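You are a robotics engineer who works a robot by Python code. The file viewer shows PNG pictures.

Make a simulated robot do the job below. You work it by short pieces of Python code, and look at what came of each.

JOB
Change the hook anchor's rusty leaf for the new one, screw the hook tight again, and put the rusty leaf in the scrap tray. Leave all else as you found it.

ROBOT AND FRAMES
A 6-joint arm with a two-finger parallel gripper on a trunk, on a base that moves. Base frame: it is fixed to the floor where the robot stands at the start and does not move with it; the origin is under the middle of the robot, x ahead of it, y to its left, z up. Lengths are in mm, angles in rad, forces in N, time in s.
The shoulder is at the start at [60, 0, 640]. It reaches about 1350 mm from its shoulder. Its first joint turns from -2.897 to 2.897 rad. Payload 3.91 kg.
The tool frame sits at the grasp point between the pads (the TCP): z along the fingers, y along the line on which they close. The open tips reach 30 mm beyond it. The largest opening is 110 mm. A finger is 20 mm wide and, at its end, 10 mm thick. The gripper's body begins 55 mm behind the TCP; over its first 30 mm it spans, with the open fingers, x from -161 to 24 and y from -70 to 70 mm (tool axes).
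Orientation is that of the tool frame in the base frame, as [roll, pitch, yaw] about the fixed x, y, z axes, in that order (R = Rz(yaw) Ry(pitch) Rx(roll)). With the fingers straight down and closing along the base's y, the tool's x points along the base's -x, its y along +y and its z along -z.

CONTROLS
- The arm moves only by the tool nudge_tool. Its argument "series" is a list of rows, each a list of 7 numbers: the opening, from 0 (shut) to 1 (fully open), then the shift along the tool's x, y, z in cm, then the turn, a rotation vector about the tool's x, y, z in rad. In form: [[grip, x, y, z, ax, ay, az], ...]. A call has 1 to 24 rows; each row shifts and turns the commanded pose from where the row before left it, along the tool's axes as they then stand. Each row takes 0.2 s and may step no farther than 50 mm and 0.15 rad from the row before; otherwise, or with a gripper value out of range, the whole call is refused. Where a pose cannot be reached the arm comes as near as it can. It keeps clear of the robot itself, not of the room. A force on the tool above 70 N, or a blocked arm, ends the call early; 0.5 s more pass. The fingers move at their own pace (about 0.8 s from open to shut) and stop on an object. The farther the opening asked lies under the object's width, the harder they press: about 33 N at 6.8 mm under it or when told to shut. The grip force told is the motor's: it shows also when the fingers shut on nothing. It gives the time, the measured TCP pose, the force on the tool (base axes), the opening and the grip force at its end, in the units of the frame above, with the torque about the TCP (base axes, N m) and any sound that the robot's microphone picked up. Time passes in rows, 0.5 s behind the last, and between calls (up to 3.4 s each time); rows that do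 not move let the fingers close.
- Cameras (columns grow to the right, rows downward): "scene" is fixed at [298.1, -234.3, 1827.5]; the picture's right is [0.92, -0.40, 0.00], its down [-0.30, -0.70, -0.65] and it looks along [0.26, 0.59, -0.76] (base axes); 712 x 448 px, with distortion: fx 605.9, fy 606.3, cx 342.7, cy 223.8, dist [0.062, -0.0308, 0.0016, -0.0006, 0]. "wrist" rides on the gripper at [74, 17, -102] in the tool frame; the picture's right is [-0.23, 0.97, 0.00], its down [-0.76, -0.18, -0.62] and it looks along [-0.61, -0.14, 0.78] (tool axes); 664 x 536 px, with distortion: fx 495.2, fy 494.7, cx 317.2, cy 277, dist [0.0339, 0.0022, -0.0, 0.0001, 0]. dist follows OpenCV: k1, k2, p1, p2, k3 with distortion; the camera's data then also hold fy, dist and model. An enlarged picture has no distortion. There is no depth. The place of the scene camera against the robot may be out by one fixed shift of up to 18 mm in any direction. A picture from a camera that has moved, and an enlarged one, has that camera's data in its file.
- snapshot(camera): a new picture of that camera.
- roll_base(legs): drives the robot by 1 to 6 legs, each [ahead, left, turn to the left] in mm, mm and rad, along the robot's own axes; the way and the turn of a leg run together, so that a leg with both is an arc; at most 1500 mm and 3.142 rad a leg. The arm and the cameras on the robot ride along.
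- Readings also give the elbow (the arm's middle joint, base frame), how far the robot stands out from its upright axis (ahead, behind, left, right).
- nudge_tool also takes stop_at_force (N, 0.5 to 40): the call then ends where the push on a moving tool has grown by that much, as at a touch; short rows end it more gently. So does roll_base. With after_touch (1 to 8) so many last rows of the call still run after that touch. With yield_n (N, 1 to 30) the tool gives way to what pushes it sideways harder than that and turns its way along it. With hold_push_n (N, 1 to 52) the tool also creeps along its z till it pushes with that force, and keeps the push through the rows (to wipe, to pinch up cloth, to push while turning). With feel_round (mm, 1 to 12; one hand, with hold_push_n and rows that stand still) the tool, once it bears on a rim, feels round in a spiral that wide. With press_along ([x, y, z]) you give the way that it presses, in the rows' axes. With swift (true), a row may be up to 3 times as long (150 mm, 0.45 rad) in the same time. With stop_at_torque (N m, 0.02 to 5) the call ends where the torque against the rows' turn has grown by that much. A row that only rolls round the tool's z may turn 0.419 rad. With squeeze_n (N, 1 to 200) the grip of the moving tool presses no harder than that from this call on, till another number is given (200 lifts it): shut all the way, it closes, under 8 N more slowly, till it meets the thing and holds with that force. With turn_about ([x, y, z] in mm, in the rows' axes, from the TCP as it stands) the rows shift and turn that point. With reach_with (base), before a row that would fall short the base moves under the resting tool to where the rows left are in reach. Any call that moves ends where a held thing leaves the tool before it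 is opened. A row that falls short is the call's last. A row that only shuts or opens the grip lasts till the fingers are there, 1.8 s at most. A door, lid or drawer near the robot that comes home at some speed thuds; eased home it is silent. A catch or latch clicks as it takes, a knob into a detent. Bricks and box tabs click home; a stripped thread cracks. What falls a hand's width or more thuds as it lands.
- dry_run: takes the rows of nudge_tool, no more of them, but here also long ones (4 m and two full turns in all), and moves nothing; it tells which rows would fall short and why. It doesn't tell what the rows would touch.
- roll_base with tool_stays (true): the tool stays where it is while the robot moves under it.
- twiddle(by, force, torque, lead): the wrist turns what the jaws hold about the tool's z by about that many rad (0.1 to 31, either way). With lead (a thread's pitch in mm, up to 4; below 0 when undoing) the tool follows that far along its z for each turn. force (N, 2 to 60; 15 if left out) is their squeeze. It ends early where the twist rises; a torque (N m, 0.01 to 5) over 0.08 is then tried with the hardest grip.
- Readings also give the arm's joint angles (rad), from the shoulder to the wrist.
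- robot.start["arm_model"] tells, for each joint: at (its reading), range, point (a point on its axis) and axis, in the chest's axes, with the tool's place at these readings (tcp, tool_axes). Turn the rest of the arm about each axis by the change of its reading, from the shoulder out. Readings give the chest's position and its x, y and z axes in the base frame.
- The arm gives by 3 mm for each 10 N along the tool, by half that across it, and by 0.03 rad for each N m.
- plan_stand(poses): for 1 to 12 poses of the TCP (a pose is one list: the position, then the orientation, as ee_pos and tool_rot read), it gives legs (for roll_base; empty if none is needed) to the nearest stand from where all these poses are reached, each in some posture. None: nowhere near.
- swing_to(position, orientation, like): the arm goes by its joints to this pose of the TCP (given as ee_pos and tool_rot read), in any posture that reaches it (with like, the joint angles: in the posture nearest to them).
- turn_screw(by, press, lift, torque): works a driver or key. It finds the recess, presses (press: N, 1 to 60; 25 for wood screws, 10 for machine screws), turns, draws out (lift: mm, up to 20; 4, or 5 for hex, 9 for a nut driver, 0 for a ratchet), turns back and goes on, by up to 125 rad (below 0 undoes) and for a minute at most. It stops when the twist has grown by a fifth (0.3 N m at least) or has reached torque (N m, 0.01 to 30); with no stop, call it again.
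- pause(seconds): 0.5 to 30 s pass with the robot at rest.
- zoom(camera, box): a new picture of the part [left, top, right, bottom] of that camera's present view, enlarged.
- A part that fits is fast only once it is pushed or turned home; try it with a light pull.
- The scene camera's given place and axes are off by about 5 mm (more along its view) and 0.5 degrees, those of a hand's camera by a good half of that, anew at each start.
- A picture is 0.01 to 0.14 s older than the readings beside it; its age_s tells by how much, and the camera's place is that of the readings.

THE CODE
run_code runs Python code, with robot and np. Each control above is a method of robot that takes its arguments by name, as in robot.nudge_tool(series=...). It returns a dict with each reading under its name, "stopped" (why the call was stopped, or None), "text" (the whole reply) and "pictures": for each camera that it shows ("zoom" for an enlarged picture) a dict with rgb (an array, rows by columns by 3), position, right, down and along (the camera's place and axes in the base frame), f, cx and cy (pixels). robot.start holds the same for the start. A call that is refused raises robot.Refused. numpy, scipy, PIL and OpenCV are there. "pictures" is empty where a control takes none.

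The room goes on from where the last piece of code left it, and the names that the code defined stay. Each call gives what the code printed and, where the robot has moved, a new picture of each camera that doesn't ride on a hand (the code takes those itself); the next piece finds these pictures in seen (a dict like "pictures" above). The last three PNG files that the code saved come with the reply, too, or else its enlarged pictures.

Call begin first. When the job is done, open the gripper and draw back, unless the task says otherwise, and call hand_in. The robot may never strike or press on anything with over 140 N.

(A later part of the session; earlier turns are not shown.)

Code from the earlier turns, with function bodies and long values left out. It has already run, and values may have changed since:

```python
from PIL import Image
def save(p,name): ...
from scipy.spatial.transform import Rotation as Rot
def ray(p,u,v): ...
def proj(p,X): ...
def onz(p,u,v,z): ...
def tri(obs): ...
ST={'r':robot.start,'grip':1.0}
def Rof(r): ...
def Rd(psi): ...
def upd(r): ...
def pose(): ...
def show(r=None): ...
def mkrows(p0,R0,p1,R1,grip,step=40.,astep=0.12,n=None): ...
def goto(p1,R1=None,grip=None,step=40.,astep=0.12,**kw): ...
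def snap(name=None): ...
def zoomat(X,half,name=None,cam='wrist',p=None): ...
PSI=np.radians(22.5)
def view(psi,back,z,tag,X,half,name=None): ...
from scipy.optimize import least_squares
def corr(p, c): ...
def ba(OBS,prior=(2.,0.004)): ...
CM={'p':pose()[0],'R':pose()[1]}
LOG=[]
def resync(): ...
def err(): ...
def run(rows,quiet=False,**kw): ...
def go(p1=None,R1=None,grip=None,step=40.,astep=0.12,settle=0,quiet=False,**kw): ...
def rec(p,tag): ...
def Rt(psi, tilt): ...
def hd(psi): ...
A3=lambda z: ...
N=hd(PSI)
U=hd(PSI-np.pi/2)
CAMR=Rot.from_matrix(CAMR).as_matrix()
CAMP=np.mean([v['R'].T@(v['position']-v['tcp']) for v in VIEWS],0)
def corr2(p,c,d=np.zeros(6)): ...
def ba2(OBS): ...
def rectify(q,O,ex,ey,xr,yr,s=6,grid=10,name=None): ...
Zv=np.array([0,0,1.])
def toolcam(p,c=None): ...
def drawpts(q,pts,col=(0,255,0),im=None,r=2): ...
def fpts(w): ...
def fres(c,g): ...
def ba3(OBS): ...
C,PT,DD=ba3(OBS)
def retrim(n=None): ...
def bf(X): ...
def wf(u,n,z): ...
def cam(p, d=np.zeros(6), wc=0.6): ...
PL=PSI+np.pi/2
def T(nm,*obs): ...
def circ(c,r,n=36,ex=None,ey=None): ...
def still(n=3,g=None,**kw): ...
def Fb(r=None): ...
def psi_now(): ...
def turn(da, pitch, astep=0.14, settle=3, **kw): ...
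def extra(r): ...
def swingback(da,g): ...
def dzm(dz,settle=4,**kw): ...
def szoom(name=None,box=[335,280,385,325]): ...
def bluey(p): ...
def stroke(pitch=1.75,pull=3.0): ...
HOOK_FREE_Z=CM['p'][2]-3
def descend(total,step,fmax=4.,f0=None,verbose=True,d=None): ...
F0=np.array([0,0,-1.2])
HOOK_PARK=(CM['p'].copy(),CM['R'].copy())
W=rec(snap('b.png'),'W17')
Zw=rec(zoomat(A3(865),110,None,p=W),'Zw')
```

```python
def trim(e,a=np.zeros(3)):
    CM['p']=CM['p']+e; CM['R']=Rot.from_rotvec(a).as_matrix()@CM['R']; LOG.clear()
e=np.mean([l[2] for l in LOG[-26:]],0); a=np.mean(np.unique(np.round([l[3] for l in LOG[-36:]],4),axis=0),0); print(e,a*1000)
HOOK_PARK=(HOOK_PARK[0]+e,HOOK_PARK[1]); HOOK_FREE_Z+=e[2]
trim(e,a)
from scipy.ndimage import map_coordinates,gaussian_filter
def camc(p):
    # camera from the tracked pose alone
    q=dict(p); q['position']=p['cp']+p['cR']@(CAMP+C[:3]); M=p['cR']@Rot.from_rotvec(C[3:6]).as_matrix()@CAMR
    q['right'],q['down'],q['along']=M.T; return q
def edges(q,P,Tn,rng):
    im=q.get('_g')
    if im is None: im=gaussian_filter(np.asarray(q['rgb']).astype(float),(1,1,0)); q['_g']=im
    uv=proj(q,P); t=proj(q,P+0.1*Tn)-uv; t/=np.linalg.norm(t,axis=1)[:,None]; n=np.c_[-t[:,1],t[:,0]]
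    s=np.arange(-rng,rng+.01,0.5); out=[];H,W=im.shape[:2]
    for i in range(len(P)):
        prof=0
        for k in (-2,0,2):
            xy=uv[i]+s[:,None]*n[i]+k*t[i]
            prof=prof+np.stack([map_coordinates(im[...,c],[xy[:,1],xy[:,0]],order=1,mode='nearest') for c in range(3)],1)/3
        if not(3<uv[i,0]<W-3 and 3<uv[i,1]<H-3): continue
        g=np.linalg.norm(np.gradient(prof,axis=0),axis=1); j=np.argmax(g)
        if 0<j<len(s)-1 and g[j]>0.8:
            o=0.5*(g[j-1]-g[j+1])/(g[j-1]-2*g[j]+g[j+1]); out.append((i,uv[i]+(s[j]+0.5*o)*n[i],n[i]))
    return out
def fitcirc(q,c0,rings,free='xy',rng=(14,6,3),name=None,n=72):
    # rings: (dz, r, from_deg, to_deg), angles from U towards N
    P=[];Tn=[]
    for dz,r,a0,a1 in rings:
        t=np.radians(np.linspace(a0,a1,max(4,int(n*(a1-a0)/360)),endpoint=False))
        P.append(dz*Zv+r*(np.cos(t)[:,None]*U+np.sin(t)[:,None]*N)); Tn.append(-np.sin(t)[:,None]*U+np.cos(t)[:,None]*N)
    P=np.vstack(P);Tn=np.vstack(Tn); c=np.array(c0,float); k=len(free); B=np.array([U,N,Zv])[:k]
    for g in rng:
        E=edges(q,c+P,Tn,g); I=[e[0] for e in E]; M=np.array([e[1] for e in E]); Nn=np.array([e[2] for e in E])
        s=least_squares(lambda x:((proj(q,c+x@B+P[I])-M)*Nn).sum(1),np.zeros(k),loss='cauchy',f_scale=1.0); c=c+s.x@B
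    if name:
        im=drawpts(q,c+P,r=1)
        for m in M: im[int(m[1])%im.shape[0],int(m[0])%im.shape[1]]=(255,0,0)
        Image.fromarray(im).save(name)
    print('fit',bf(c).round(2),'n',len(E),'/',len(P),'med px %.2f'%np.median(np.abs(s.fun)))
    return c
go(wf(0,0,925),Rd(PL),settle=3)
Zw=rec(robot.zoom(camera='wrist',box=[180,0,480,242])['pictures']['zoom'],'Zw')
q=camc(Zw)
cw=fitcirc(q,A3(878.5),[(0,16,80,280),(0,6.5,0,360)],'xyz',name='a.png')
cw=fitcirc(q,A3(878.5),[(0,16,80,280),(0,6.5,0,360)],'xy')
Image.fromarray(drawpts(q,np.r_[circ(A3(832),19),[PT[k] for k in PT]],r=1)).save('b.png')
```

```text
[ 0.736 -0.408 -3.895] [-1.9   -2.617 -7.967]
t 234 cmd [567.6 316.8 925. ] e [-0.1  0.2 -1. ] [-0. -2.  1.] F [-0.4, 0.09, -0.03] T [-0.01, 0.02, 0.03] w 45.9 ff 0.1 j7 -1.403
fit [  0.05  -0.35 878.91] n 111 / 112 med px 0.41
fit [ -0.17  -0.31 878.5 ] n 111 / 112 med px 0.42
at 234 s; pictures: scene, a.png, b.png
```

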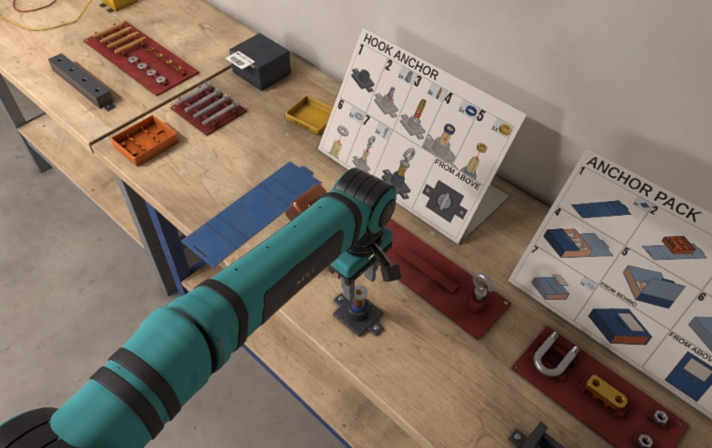

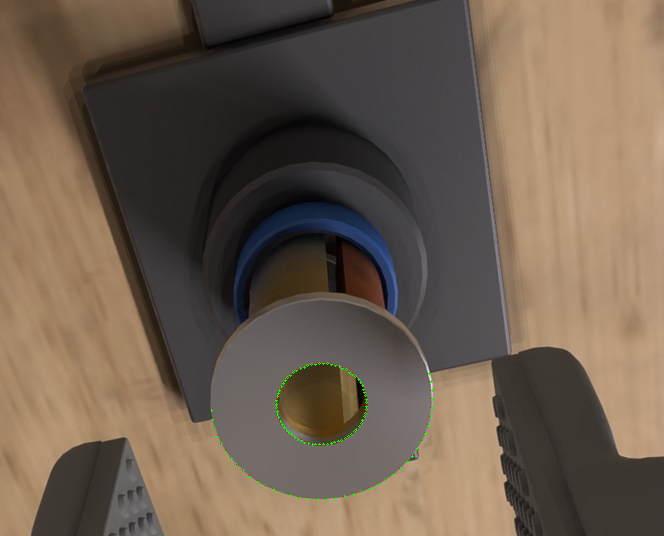

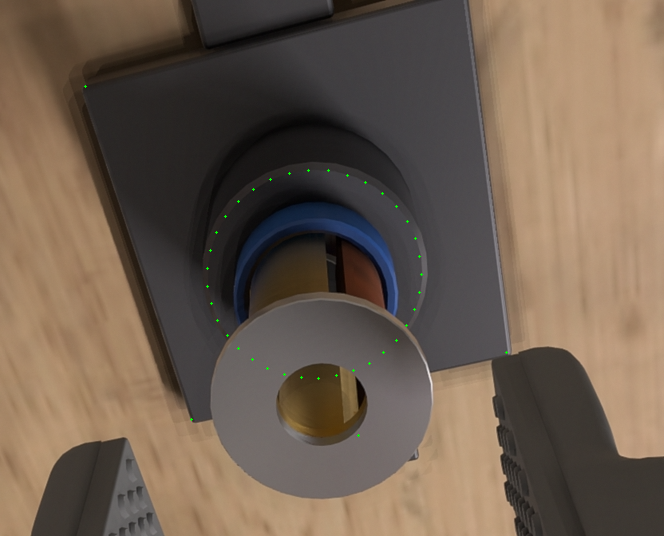

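```python
go(wf(-0.1,-0.3,903.5),Rd(PL),grip=40/110,step=8,settle=2)
still(2,0.0,squeeze_n=15); r=still(4); extra(r)
dzm(6,step=2); print(Fb()); 
Zw2=rec(robot.zoom(camera='wrist',box=[200,90,460,300])['pictures']['zoom'],'Zw2'); save(Zw2,'a.png')
szoom('b.png',[325,260,395,325])
```

```text
t 235 cmd [567.3 316.8 903.5] e [ 0.   0.3 -0.2] [-1.  0.  1.] F [-0.18, 0.1, -0.4] T [-0.01, 0.03, -0.01] w 39.9 ff 0.0 j7 -1.403
t 236 cmd [567.3 316.8 903.5] e [ 0.1  0.4 -0. ] [-1.  0.  1.] F [-0.34, 0.01, 0.48] T [-0.04, 0.01, 0.02] w 30.6 ff 12.4 j7 -1.403
t 237 cmd [567.3 316.8 903.5] e [ 0.2  0.6 -0. ] [-3.  4. -1.] F [-0.03, -0.26, 0.56] T [0.03, 0.0, 0.01] w 30.6 ff 12.2 j7 -1.401
[ 0.062  0.018 -0.19 ]
at 238 s; pictures: scene, a.png, b.png
```

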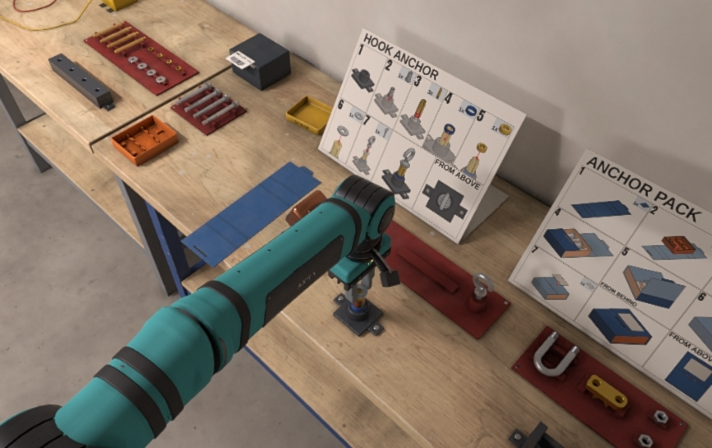

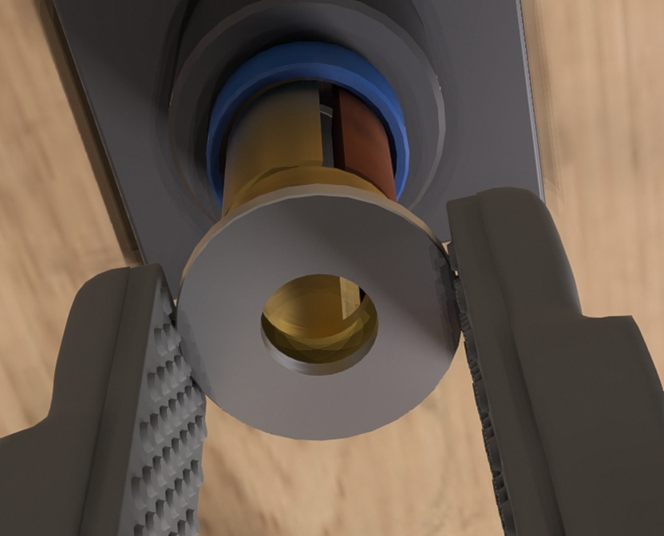

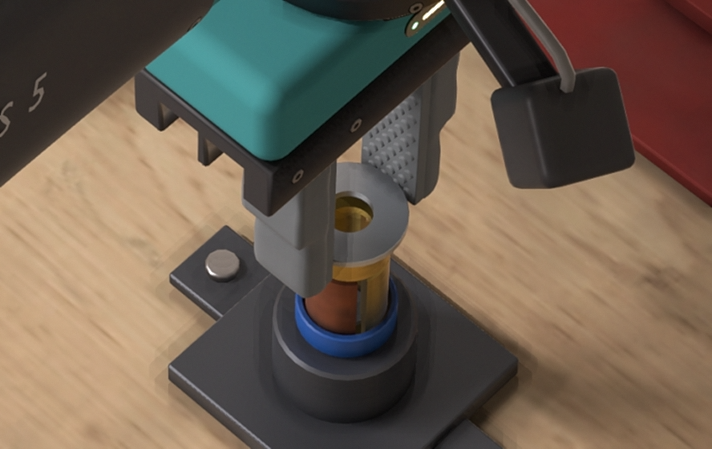

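```python
go(CM['p']+[0,0,30],step=15,quiet=True)
go(wf(-15,170.4,935),Rd(PL),step=25,quiet=True)
go(wf(-15,170.4,846),Rd(PL),step=20,settle=2)
save(snap(),'a.png')
descend(8,1,fmax=1.5,f0=np.array([0,0,-0.15]))
Zx=rec(robot.zoom(camera='wrist',box=[200,90,460,300])['pictures']['zoom'],'Zx'); save(Zx,'b.png')
```

```text
t 243 cmd [719.3 395.9 846. ] e [0.1 1.1 0.2] [ 3.  2. -1.] F [-0.03, 0.21, -0.6] T [0.01, -0.01, 0.0] w 30.6 ff 12.1 j7 -1.421
[-15.  170.4 845. ] [ 0.  -0.2  0.1] [0.   0.04 0.03] 30.6
[-15.  170.4 844. ] [ 0.3 -0.2 -0.1] [-0.03  0.02 -0.02] 30.6
[-15.  170.4 843. ] [-0.2 -0.  -0. ] [-0.01  0.03  0.  ] 30.6
[-15.  170.4 842. ] [ 0.1 -0.   0.3] [ 0.01 -0.02  0.03] 30.6
[-15.  170.4 841. ] [0.  0.1 0.2] [ 0.   -0.01 -0.02] 30.6
[-15.  170.4 840. ] [-0.3 -1.   3.7] [-0.03  0.07 -0.02] 30.6
at 248 s; pictures: scene, a.png, b.png
```

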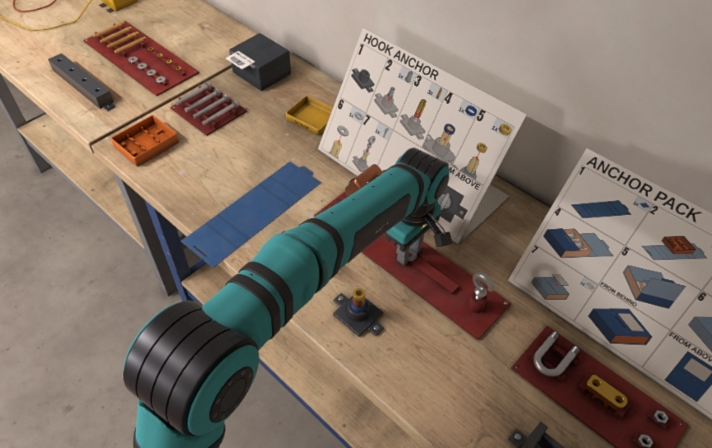

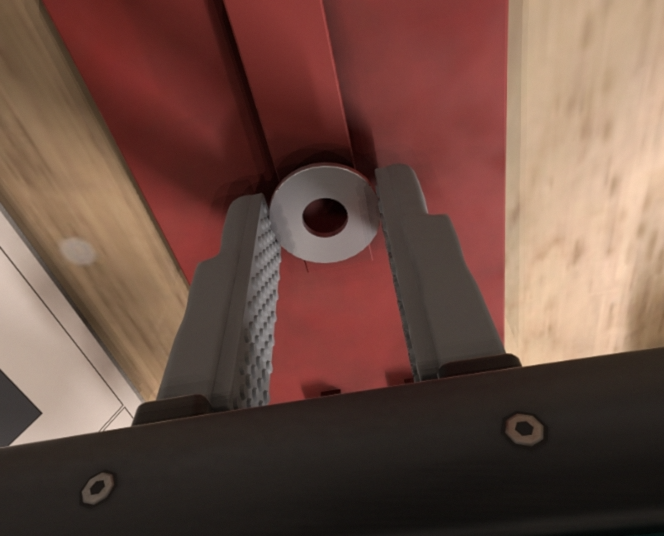

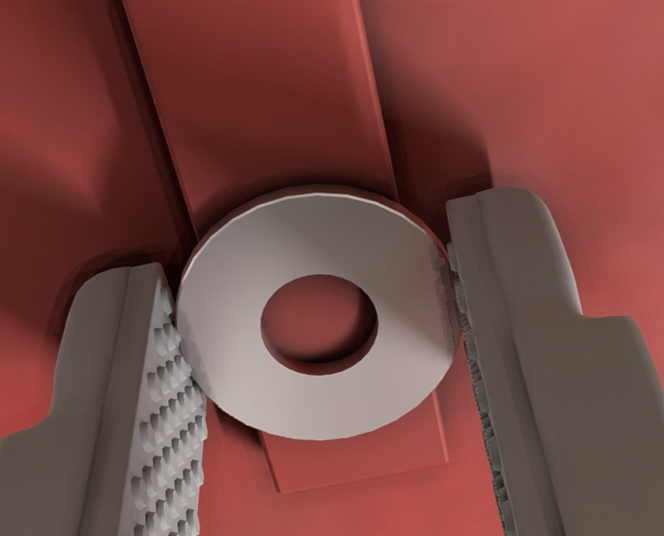

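```python
dzm(0.7,settle=1); WASH_PARK=CM['p'].copy()
still(2,42/110)
go(CM['p']+[0,0,90],step=20,quiet=True)
go(wf(0,0,935),Rd(PL),grip=38/110,quiet=True)
go(wf(0,0,920),Rd(PL),step=20,settle=3)
Zc=rec(robot.zoom(camera='wrist',box=[220,60,440,238])['pictures']['zoom'],'Zc'); 
q=camc(Zc)
Image.fromarray(drawpts(q,np.r_[circ(A3(876),11.7),circ(A3(876),6.5),circ(A3(832),19),[PT[k] for k in PT]],r=1)).save('a.png')
szoom('b.png',[325,260,395,325])
```

```text
t 250 cmd [719.3 395.9 840.7] e [-0.8  0.2 -0.5] [ 2.  4. -1.] F [0.16, 0.41, 1.04] T [0.01, 0.0, -0.02] w 41.6 ff 0.1 j7 -1.422
t 254 cmd [567.6 316.8 920. ] e [0.5 1.1 0.1] [1. 4. 1.] F [-0.23, -0.11, -0.49] T [-0.01, -0.03, 0.01] w 37.7 ff 0.0 j7 -1.405
at 254 s; pictures: scene, a.png, b.png
```

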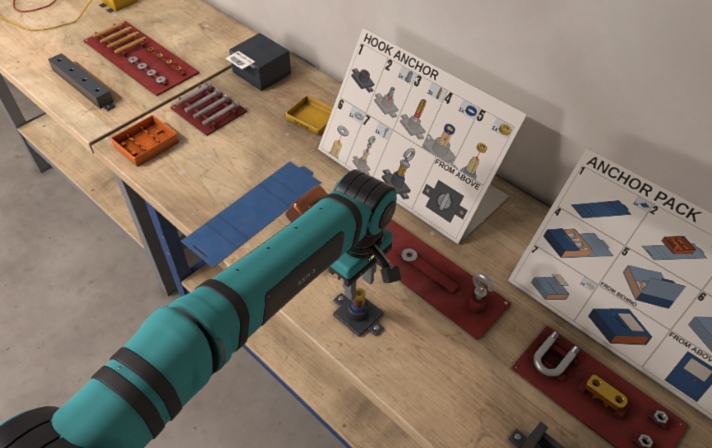

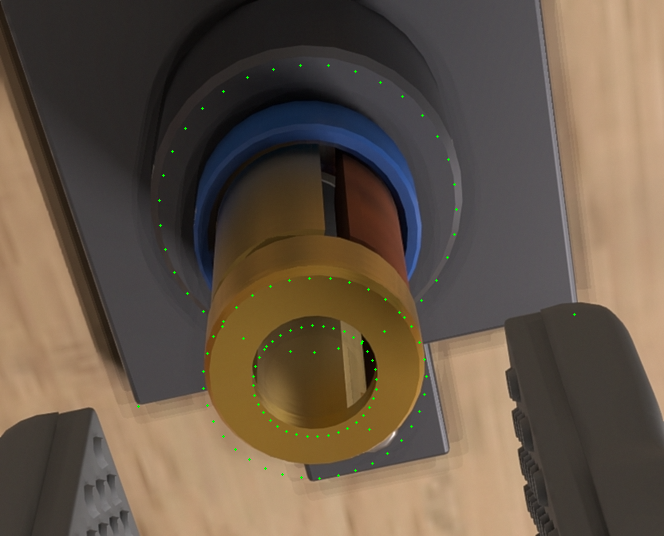

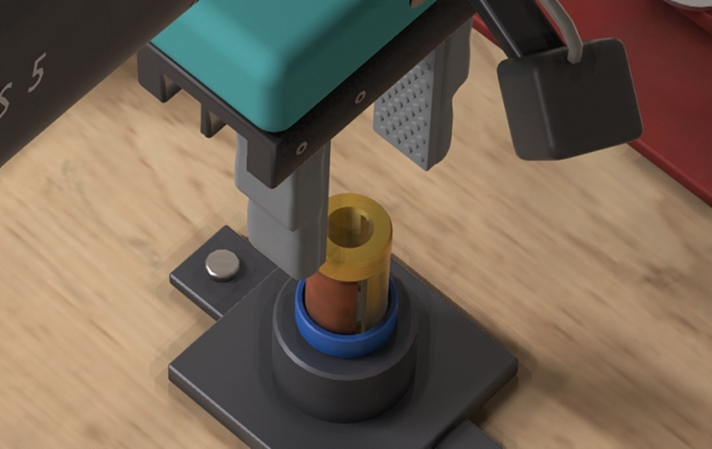

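```python
cc=fitcirc(q,A3(876),[(0,6.5,0,360)],'xy',name='c.png')
go(wf(bf(cc)[0]*0.7,bf(cc)[1],898.5),Rd(PL),grip=32/110,step=8,settle=2)
still(2,0.0,squeeze_n=15); r=still(3); extra(r)
for d in (2,3,7):
    r=dzm(d,step=1.5); print(Fb(),r['gripper_width']); extra(r)
Zc2=rec(robot.zoom(camera='wrist',box=[200,70,460,280])['pictures']['zoom'],'Zc2'); save(Zc2,'a.png')
szoom('b.png',[325,260,395,325])
```

```text
fit [  1.02  -0.21 876.  ] n 70 / 72 med px 0.47
t 255 cmd [567.7 316.1 898.5] e [-0.1  1.   1.9] [1. 4. 1.] F [0.01, -0.36, -0.16] T [0.01, 0.0, -0.02] w 31.6 ff 0.0 j7 -1.405
t 256 cmd [567.7 316.1 898.5] e [ 0.9 -0.  -1. ] [6. 3. 1.] F [-0.03, 0.17, -0.19] T [-0.04, 0.0, -0.02] w 22.7 ff 12.3 j7 -1.41
t 257 cmd [567.7 316.1 898.5] e [ 0.7 -0.3 -0.8] [6. 3. 1.] F [0.23, 0.21, -0.24] T [0.03, 0.01, 0.01] w 22.7 ff 12.5 j7 -1.41
[0.004 0.009 0.3  ] 22.7
[-0.136 -0.225 -0.16 ] 22.7
STOPPED stopped in row 9: the held thing left the tool; the commanded pose is now the measured one
[-0.084 -0.149 -0.13 ] 0.0
  >> ['stopped in row 9: the held thing left the tool; the commanded pose is now the measured one']
at 262 s; pictures: scene, c.png, a.png, b.png
```

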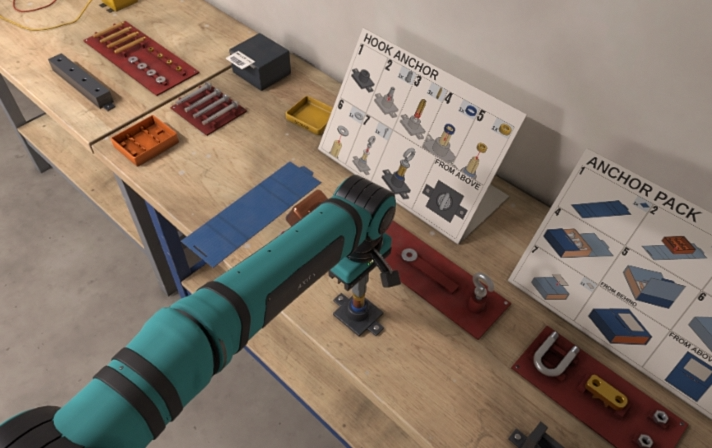

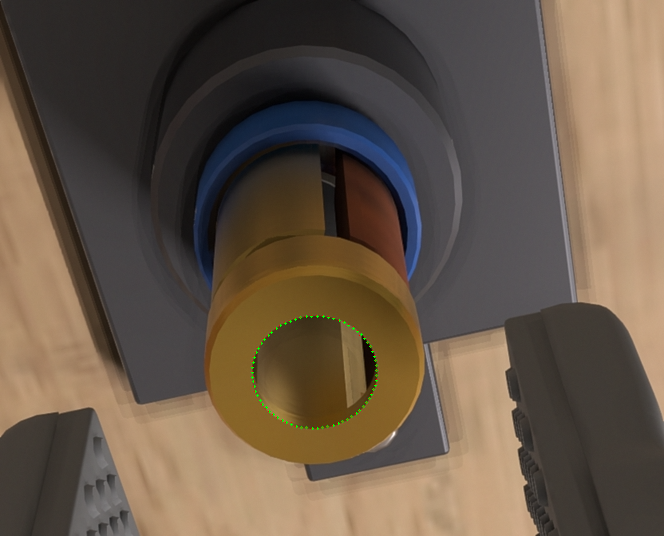

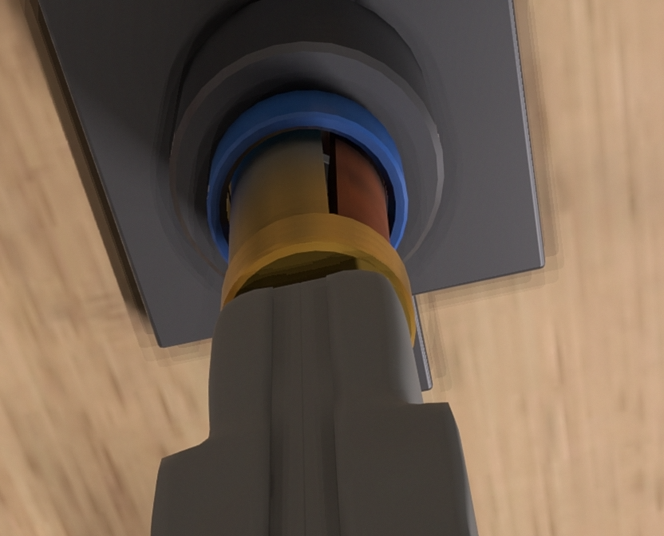

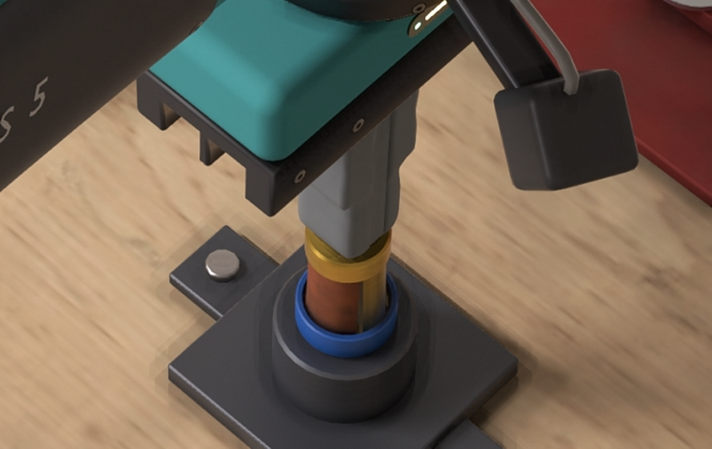

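```python
print(ST['r']['text'])
s1=szoom('c.png',[340,280,380,315])
go(CM['p']+[0,0,15],step=4,quiet=True)
go(grip=50/110,settle=4)
Zc3=rec(robot.zoom(camera='wrist',box=[240,90,410,227])['pictures']['zoom'],'Zc3'); save(Zc3,'a.png')
szoom('b.png',[340,280,380,315])
```

```text
time: 261.9
ee_pos: [568.0, 316.8, 910.4]
tool_rot: [3.14, 0.005, -1.18]
force: [-0.1, 0.8, 1.2]
mean force: [-0.17, 0.02, -0.13]
ft_torque: [0.02, 0.01, 0.01]
gripper_width: 0.0
finger_force: 10.2
joint angles: [-0.557, 0.019, 0.0, 1.845, 0.003, 1.276, -1.407]
elbow: [111.6, 31.3, 1233.6]
joints allow a turn about the tool's z of: [4.363, -1.571]
robot x, y, heading: [2.7, 2.1, -0.004]
stands out: [634.0, 305.0, 480.0, 305.0]
chest position: [60.8, -0.3, 639.8]
chest axes: [[1.0, 0.0, -0.0028], [0.0, 1.0, -0.0012], [0.0028, 0.0012, 1.0]]
stopped in row 9: the held thing left the tool; the commanded pose is now the measured one
t 265 cmd [568.  316.8 925.4] e [0.9 0.6 1.4] [-1.  2.  0.] F [0.22, -0.04, 0.08] T [0.0, 0.01, 0.02] w 49.8 ff 0.1 j7 -1.407
at 265 s; pictures: scene, c.png, a.png, b.png
```

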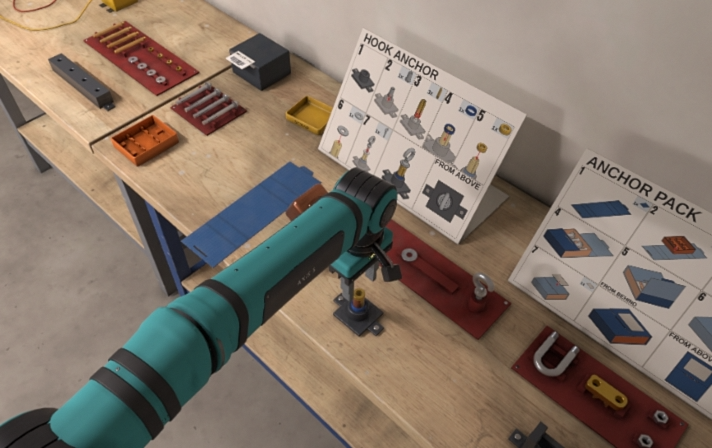

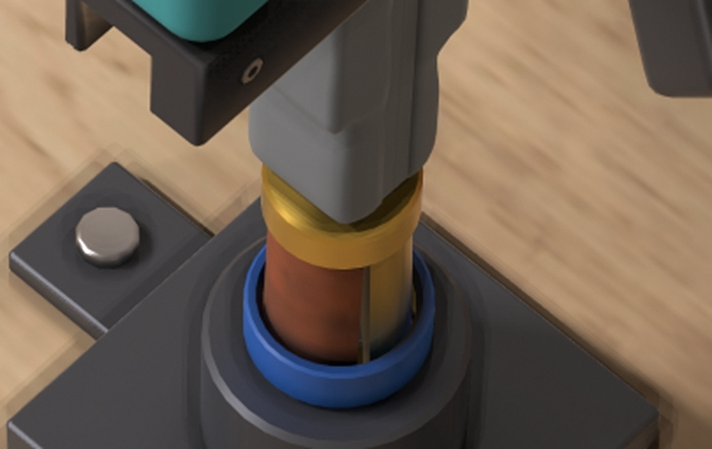

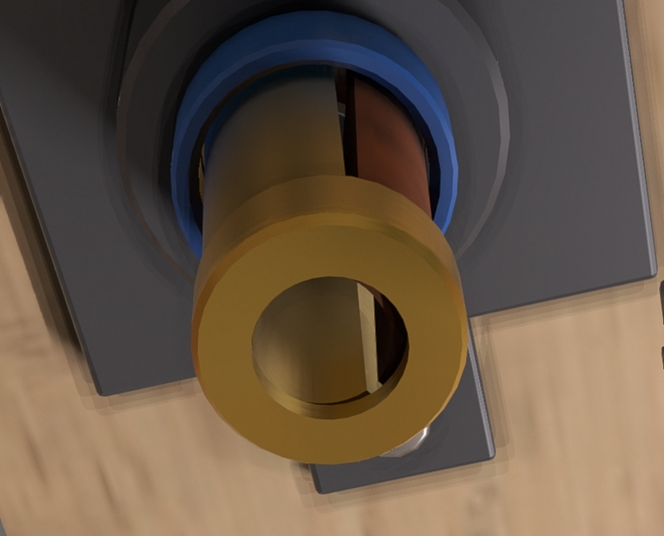

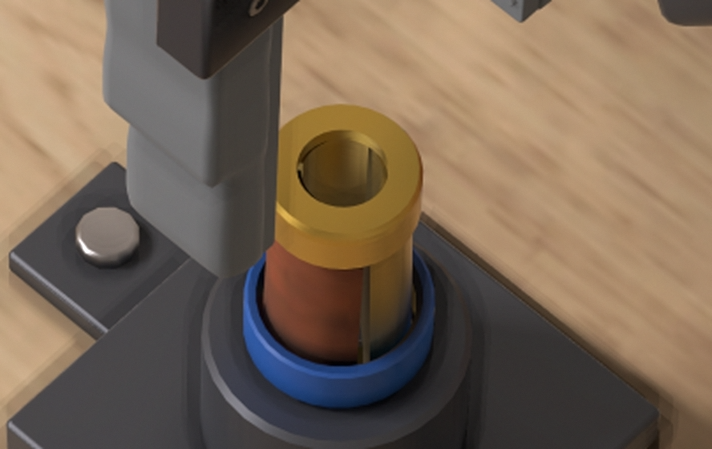

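```python
LOG.clear()
go(wf(0,0,960),Rd(PL),settle=1)
go(wf(0,-30,960),Rt(PSI+0.8,0.1),settle=1)
go(wf(0,-60,940),Rt(PSI,0.4),settle=1)
go(wf(0,-55,900),Rt(PSI,0.6),settle=1)
go(wf(0,-50,875),Rt(PSI,0.785),settle=2)
retrim()
W=rec(snap('a.png'),'W20'); Zs=rec(zoomat(A3(852),150,'b.png',p=W),'Zs')
rectify(camc(Zs),A3(0),U,Zv,(-25,25),(820,890),s=12,grid=5,name='c.png');
```

```text
t 265 cmd [567.6 316.8 960. ] e [-0.6 -1.  -1.7] [-3. -2.  0.] F [-0.4, -0.1, 0.5] T [-0.03, -0.04, -0.01] w 49.8 ff 0.0 j7 -1.403
t 267 cmd [539.9 305.4 960. ] e [ 0.9 -0.4 -1.1] [ 1. -4.  6.] F [0.1, -0.1, -1.1] T [0.0, 0.01, 0.01] w 49.8 ff 0.1 j7 -0.667
t 269 cmd [512.2 293.9 940. ] e [ 0.2 -1.3  0.8] [ 6. -2. -1.] F [-0.6, 0.2, -0.6] T [0.0, 0.0, -0.02] w 49.8 ff 0.1 j7 0.264
t 270 cmd [516.8 295.8 900. ] e [-0.7 -0.7 -0.7] [ 3. -6. -2.] F [-0.3, 0.0, -0.3] T [-0.01, -0.03, 0.01] w 49.8 ff 0.1 j7 0.382
t 271 cmd [521.4 297.7 875. ] e [-0.9 -1.7  0.5] [ 1. -0.  7.] F [0.15, -0.11, 0.42] T [0.01, 0.01, 0.0] w 49.8 ff 0.0 j7 0.618
retrim 5 [-0.21 -1.01 -0.44] [ 1.9 -2.9  2. ]
at 271 s; pictures: scene, a.png, b.png, c.png
```

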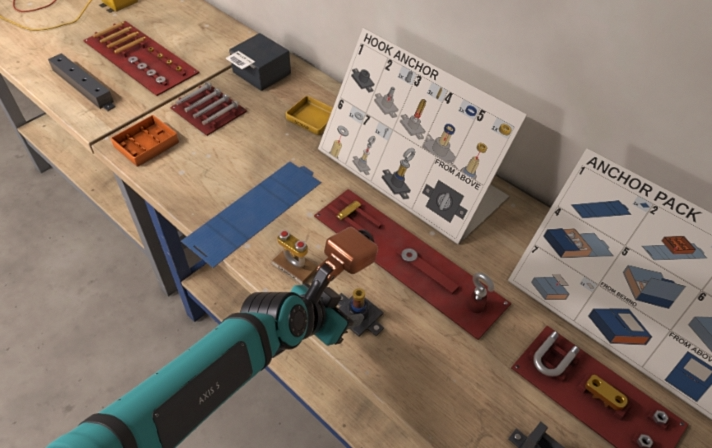

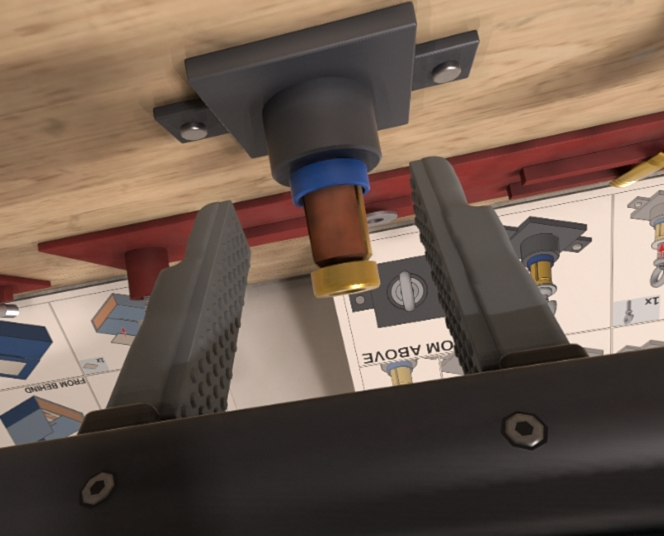

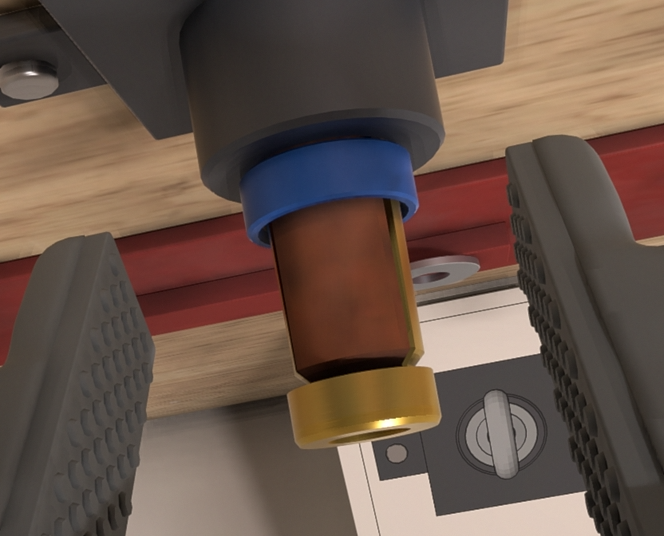

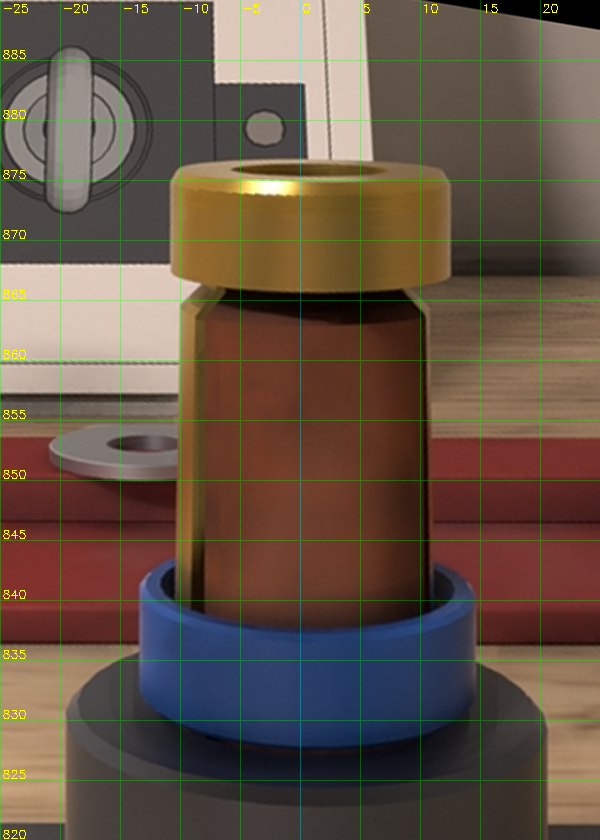

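```python
go(wf(0,-55,910),Rt(PSI,0.6),quiet=True)
go(wf(0,-30,950),Rt(PSI+0.5,0.2),quiet=True)
go(wf(0,0,950),Rd(PL),grip=36/110,quiet=True)
go(wf(0,0,915),Rd(PL),step=15,settle=3)
Zc=rec(robot.zoom(camera='wrist',box=[220,60,440,238])['pictures']['zoom'],'Zc'); q=camc(Zc)
cc=fitcirc(q,A3(876),[(0,6.5,0,360)],'xy',rng=(20,6,3))
go(np.r_[cc[:2],896.5],Rd(PL),grip=30/110,step=8,settle=2)
still(2,0.0,squeeze_n=200); r=still(3); extra(r)
ims=[];ims2=[]
def both():
    ims.append(robot.zoom(camera='wrist',box=[250,100,400,260])['pictures']['zoom']['rgb'][:,100:560]); ims2.append(szoom(box=[340,275,380,315])['rgb'][:,130:590])
both()
for d in (2,2):
    r=dzm(d,step=1.0); print(Fb(),r['gripper_width'],r['finger_force']); extra(r); both()
Image.fromarray(np.hstack(ims).astype('uint8')).save('a.png');Image.fromarray(np.hstack(ims2).astype('uint8')).save('b.png')
```

```text
t 278 cmd [567.6 316.8 915. ] e [-0.9  0.6 -0.7] [ 1. -5.  1.] F [-0.12, 0.33, -0.09] T [-0.01, -0.01, 0.03] w 35.7 ff 0.0 j7 -1.405
fit [  0.2   -0.33 876.  ] n 68 / 72 med px 0.93
t 279 cmd [567.4 316.5 896.5] e [ 0.7  1.4 -1.6] [-2.  1.  0.] F [-0.12, -0.23, -0.12] T [-0.05, 0.04, -0.03] w 29.8 ff 0.0 j7 -1.403
t 280 cmd [567.4 316.5 896.5] e [0.5 0.7 0.2] [-2.  1.  0.] F [0.03, 0.22, 0.15] T [0.0, 0.03, 0.02] w 22.0 ff 32.9 j7 -1.401
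t 281 cmd [567.4 316.5 896.5] e [0.5 0.7 0.2] [-2.  1.  0.] F [0.72, -0.06, -0.06] T [-0.01, -0.03, -0.03] w 22.0 ff 33.8 j7 -1.401
[ 0.042 -0.212 -0.26 ] 22.0 33.2
[ 0.066 -0.103 -0.45 ] 22.0 33.0
at 284 s; pictures: scene, a.png, b.png
```

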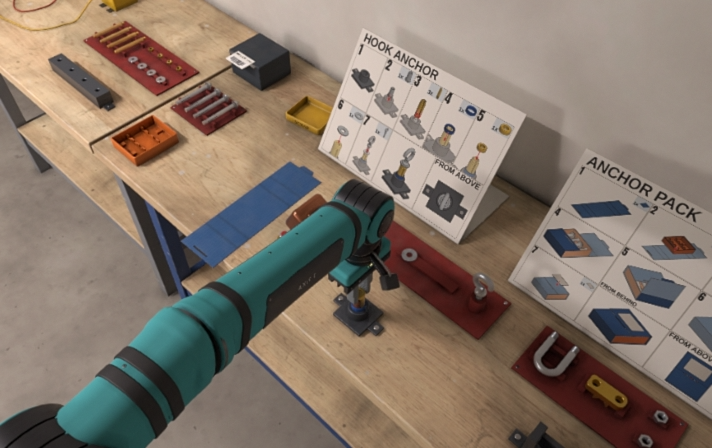

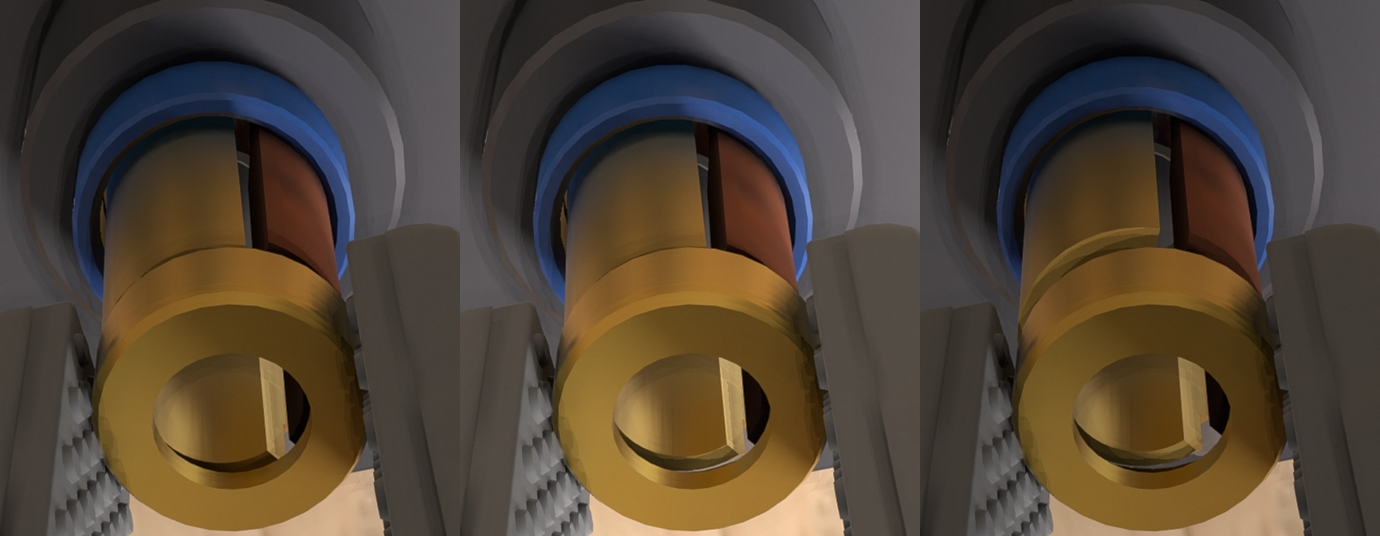

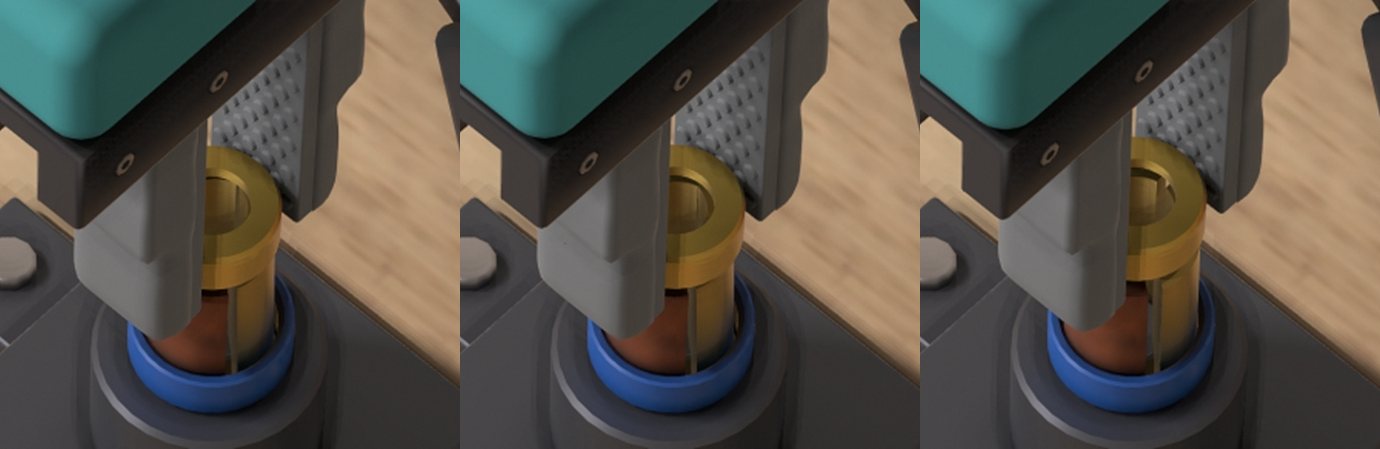

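```python
ims=[];ims2=[]
for d in (3,3,6):
    r=dzm(d,step=1.0); print(Fb(),r['gripper_width'],r['finger_force']); extra(r); both()
    if r['stopped']: break
Image.fromarray(np.hstack(ims).astype('uint8')).save('a.png');Image.fromarray(np.hstack(ims2).astype('uint8')).save('b.png')
```

```text
[0.115 0.017 0.17 ] 22.0 33.0
[-0.188 -0.193 -0.23 ] 22.0 32.8
[ 0.091 -0.276  0.01 ] 22.0 33.1
at 289 s; pictures: scene, a.png, b.png
```

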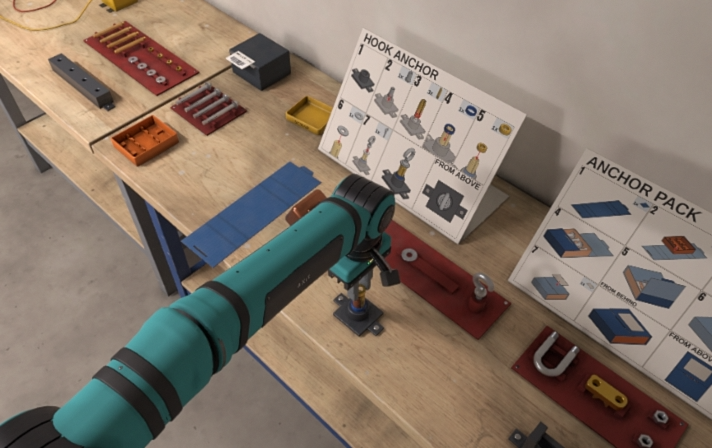

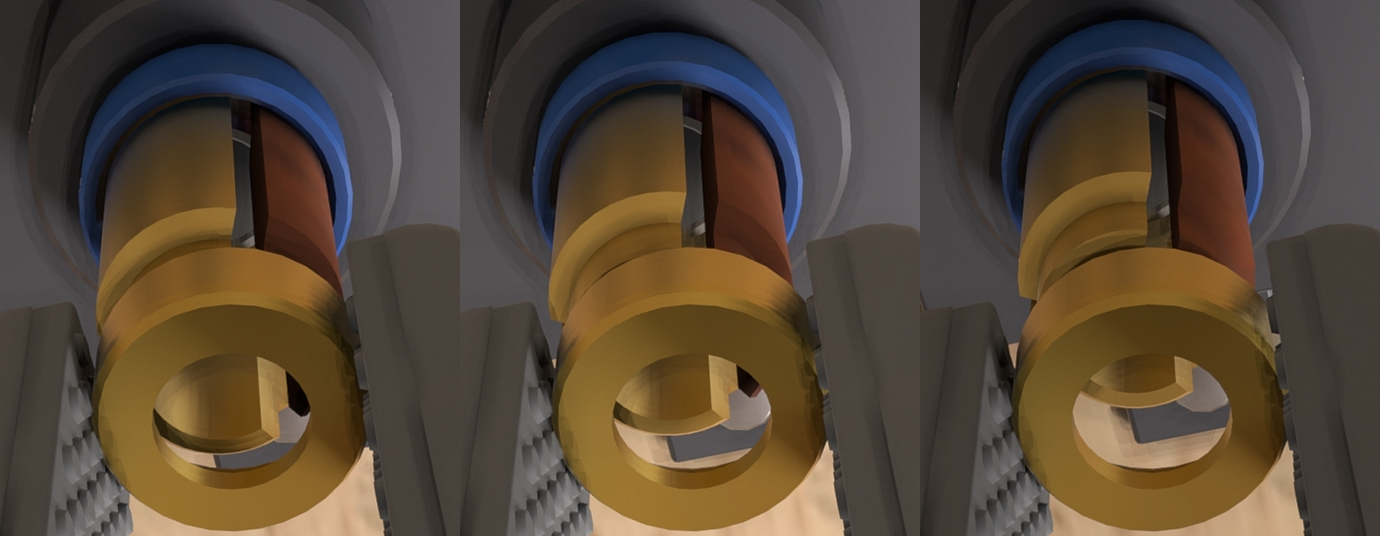

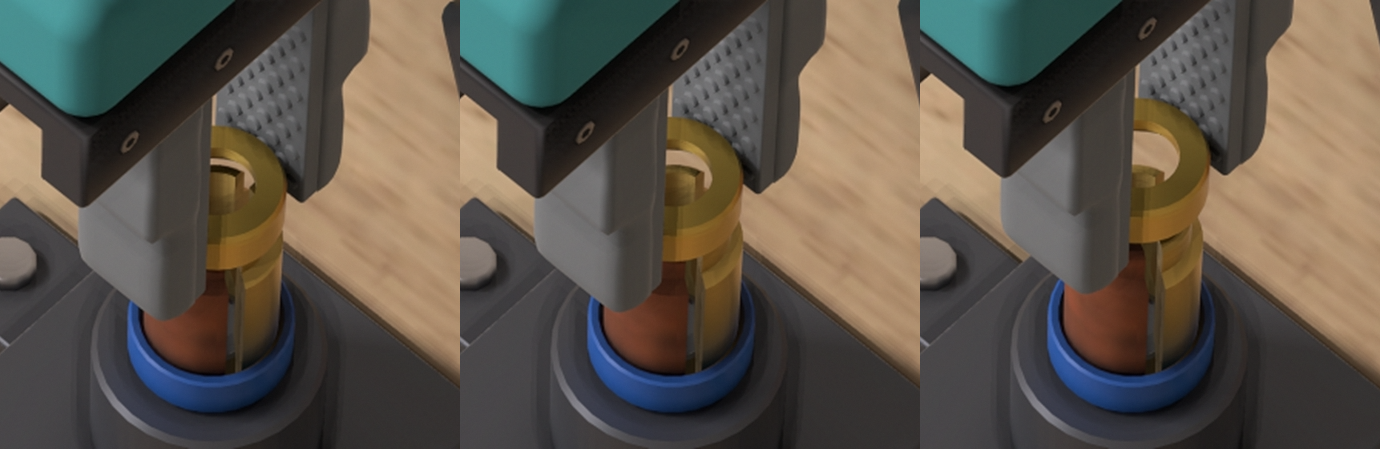

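```python
go(CM['p']+[0,0,20],step=10,quiet=True)
go(wf(35,170.4,930),Rd(PL),step=20,quiet=True)
r=go(wf(35,170.4,847),Rd(PL),step=15,settle=2)
if not r['stopped']:
    descend(7,1,fmax=1.5,f0=np.array([0,0,-0.15]))
Zx=rec(robot.zoom(camera='wrist',box=[200,90,460,300])['pictures']['zoom'],'Zx'); save(Zx,'b.png')
szoom('a.png',[340,280,380,315]);
```

```text
t 294 cmd [738.4 349.7 847. ] e [-0.1 -0.6 -1.2] [-3.  3.  0.] F [0.56, 0.11, -0.66] T [0.02, 0.0, -0.01] w 22.0 ff 32.6 j7 -1.485
[ 35.  170.4 846. ] [-0.  -0.1  0. ] [-0.04  0.03 -0.01] 22.0
[ 35.  170.4 845. ] [ 0.1 -0.1  0.2] [ 0.01 -0.02 -0.02] 22.0
[ 35.  170.4 844. ] [ 0.1 -0.1  0.4] [-0.02 -0.06  0.02] 22.0
[ 35.  170.4 843. ] [-0.2 -0.9  3.7] [0.05 0.04 0.05] 22.0
at 297 s; pictures: scene, b.png, a.png
```

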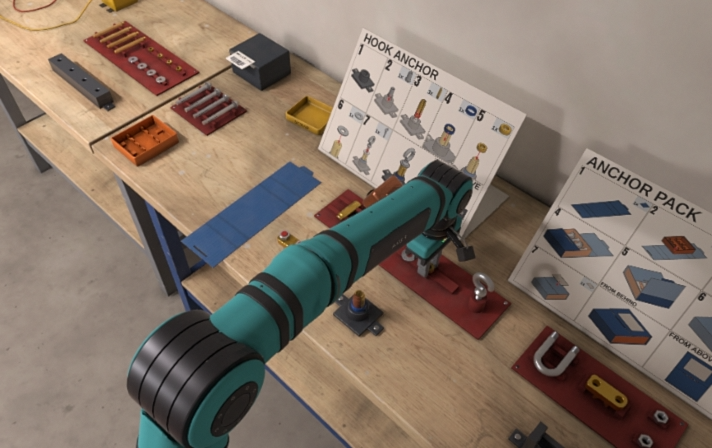

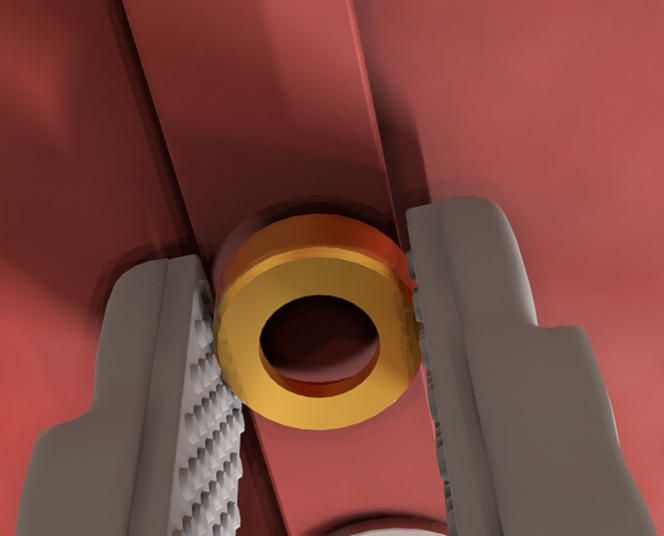

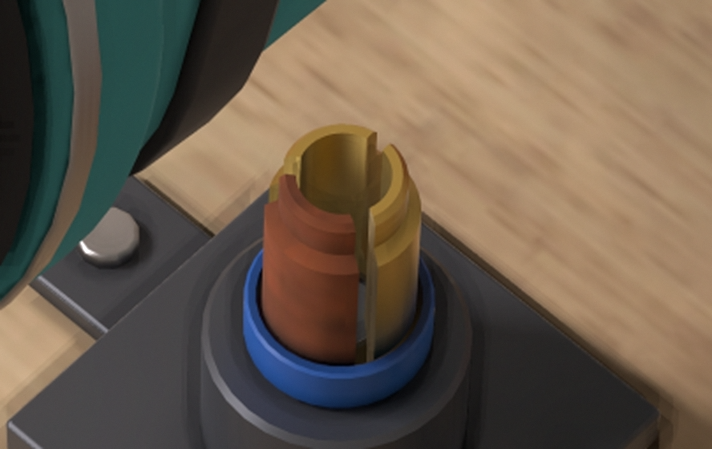

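```python
dzm(0.7,settle=1); CAP_PARK=CM['p'].copy()
still(2,34/110)
go(CM['p']+[0,0,95],step=20,quiet=True)
def posecam(X,R,dist,uv=(320,120)):
    # TCP position that puts X at pixel uv, dist away
    q=toolcam(dict(f=495.2,fy=494.7,cx=317.2,cy=277.)); o,d=ray(q,*uv); return np.asarray(X)-R@(o+dist*d)
R=Rt(PL,-0.37); p=posecam(A3(873),R,185); print(bf(p))
go(p+[0,0,20],R,grip=60/110,quiet=True); go(p,R,settle=3)
W=rec(snap('b.png'),'W21'); Zt=rec(zoomat(A3(860),62,'a.png',p=W),'Zt'); print(bf(camc(Zt)['position']))
rectify(camc(Zt),A3(873),U,N,(-18,18),(-18,18),s=22,grid=2,name='c.png');
```

```text
t 298 cmd [738.4 349.7 843.7] e [ 0.6 -0.1 -0.6] [-3.  3.  0.] F [-0.19, -0.02, 0.71] T [0.01, 0.05, -0.04] w 33.8 ff 0.1 j7 -1.487
[-36.461   1.256 940.665]
t 302 cmd [554.8 351.  940.7] e [ 0.7  0.6 -2.1] [3. 2. 2.] F [0.12, -0.18, -0.56] T [-0.02, -0.03, -0.01] w 60.1 ff 0.0 j7 -1.164
[  -2.117  -12.404 1057.572]
at 303 s; pictures: scene, b.png, a.png, c.png
```

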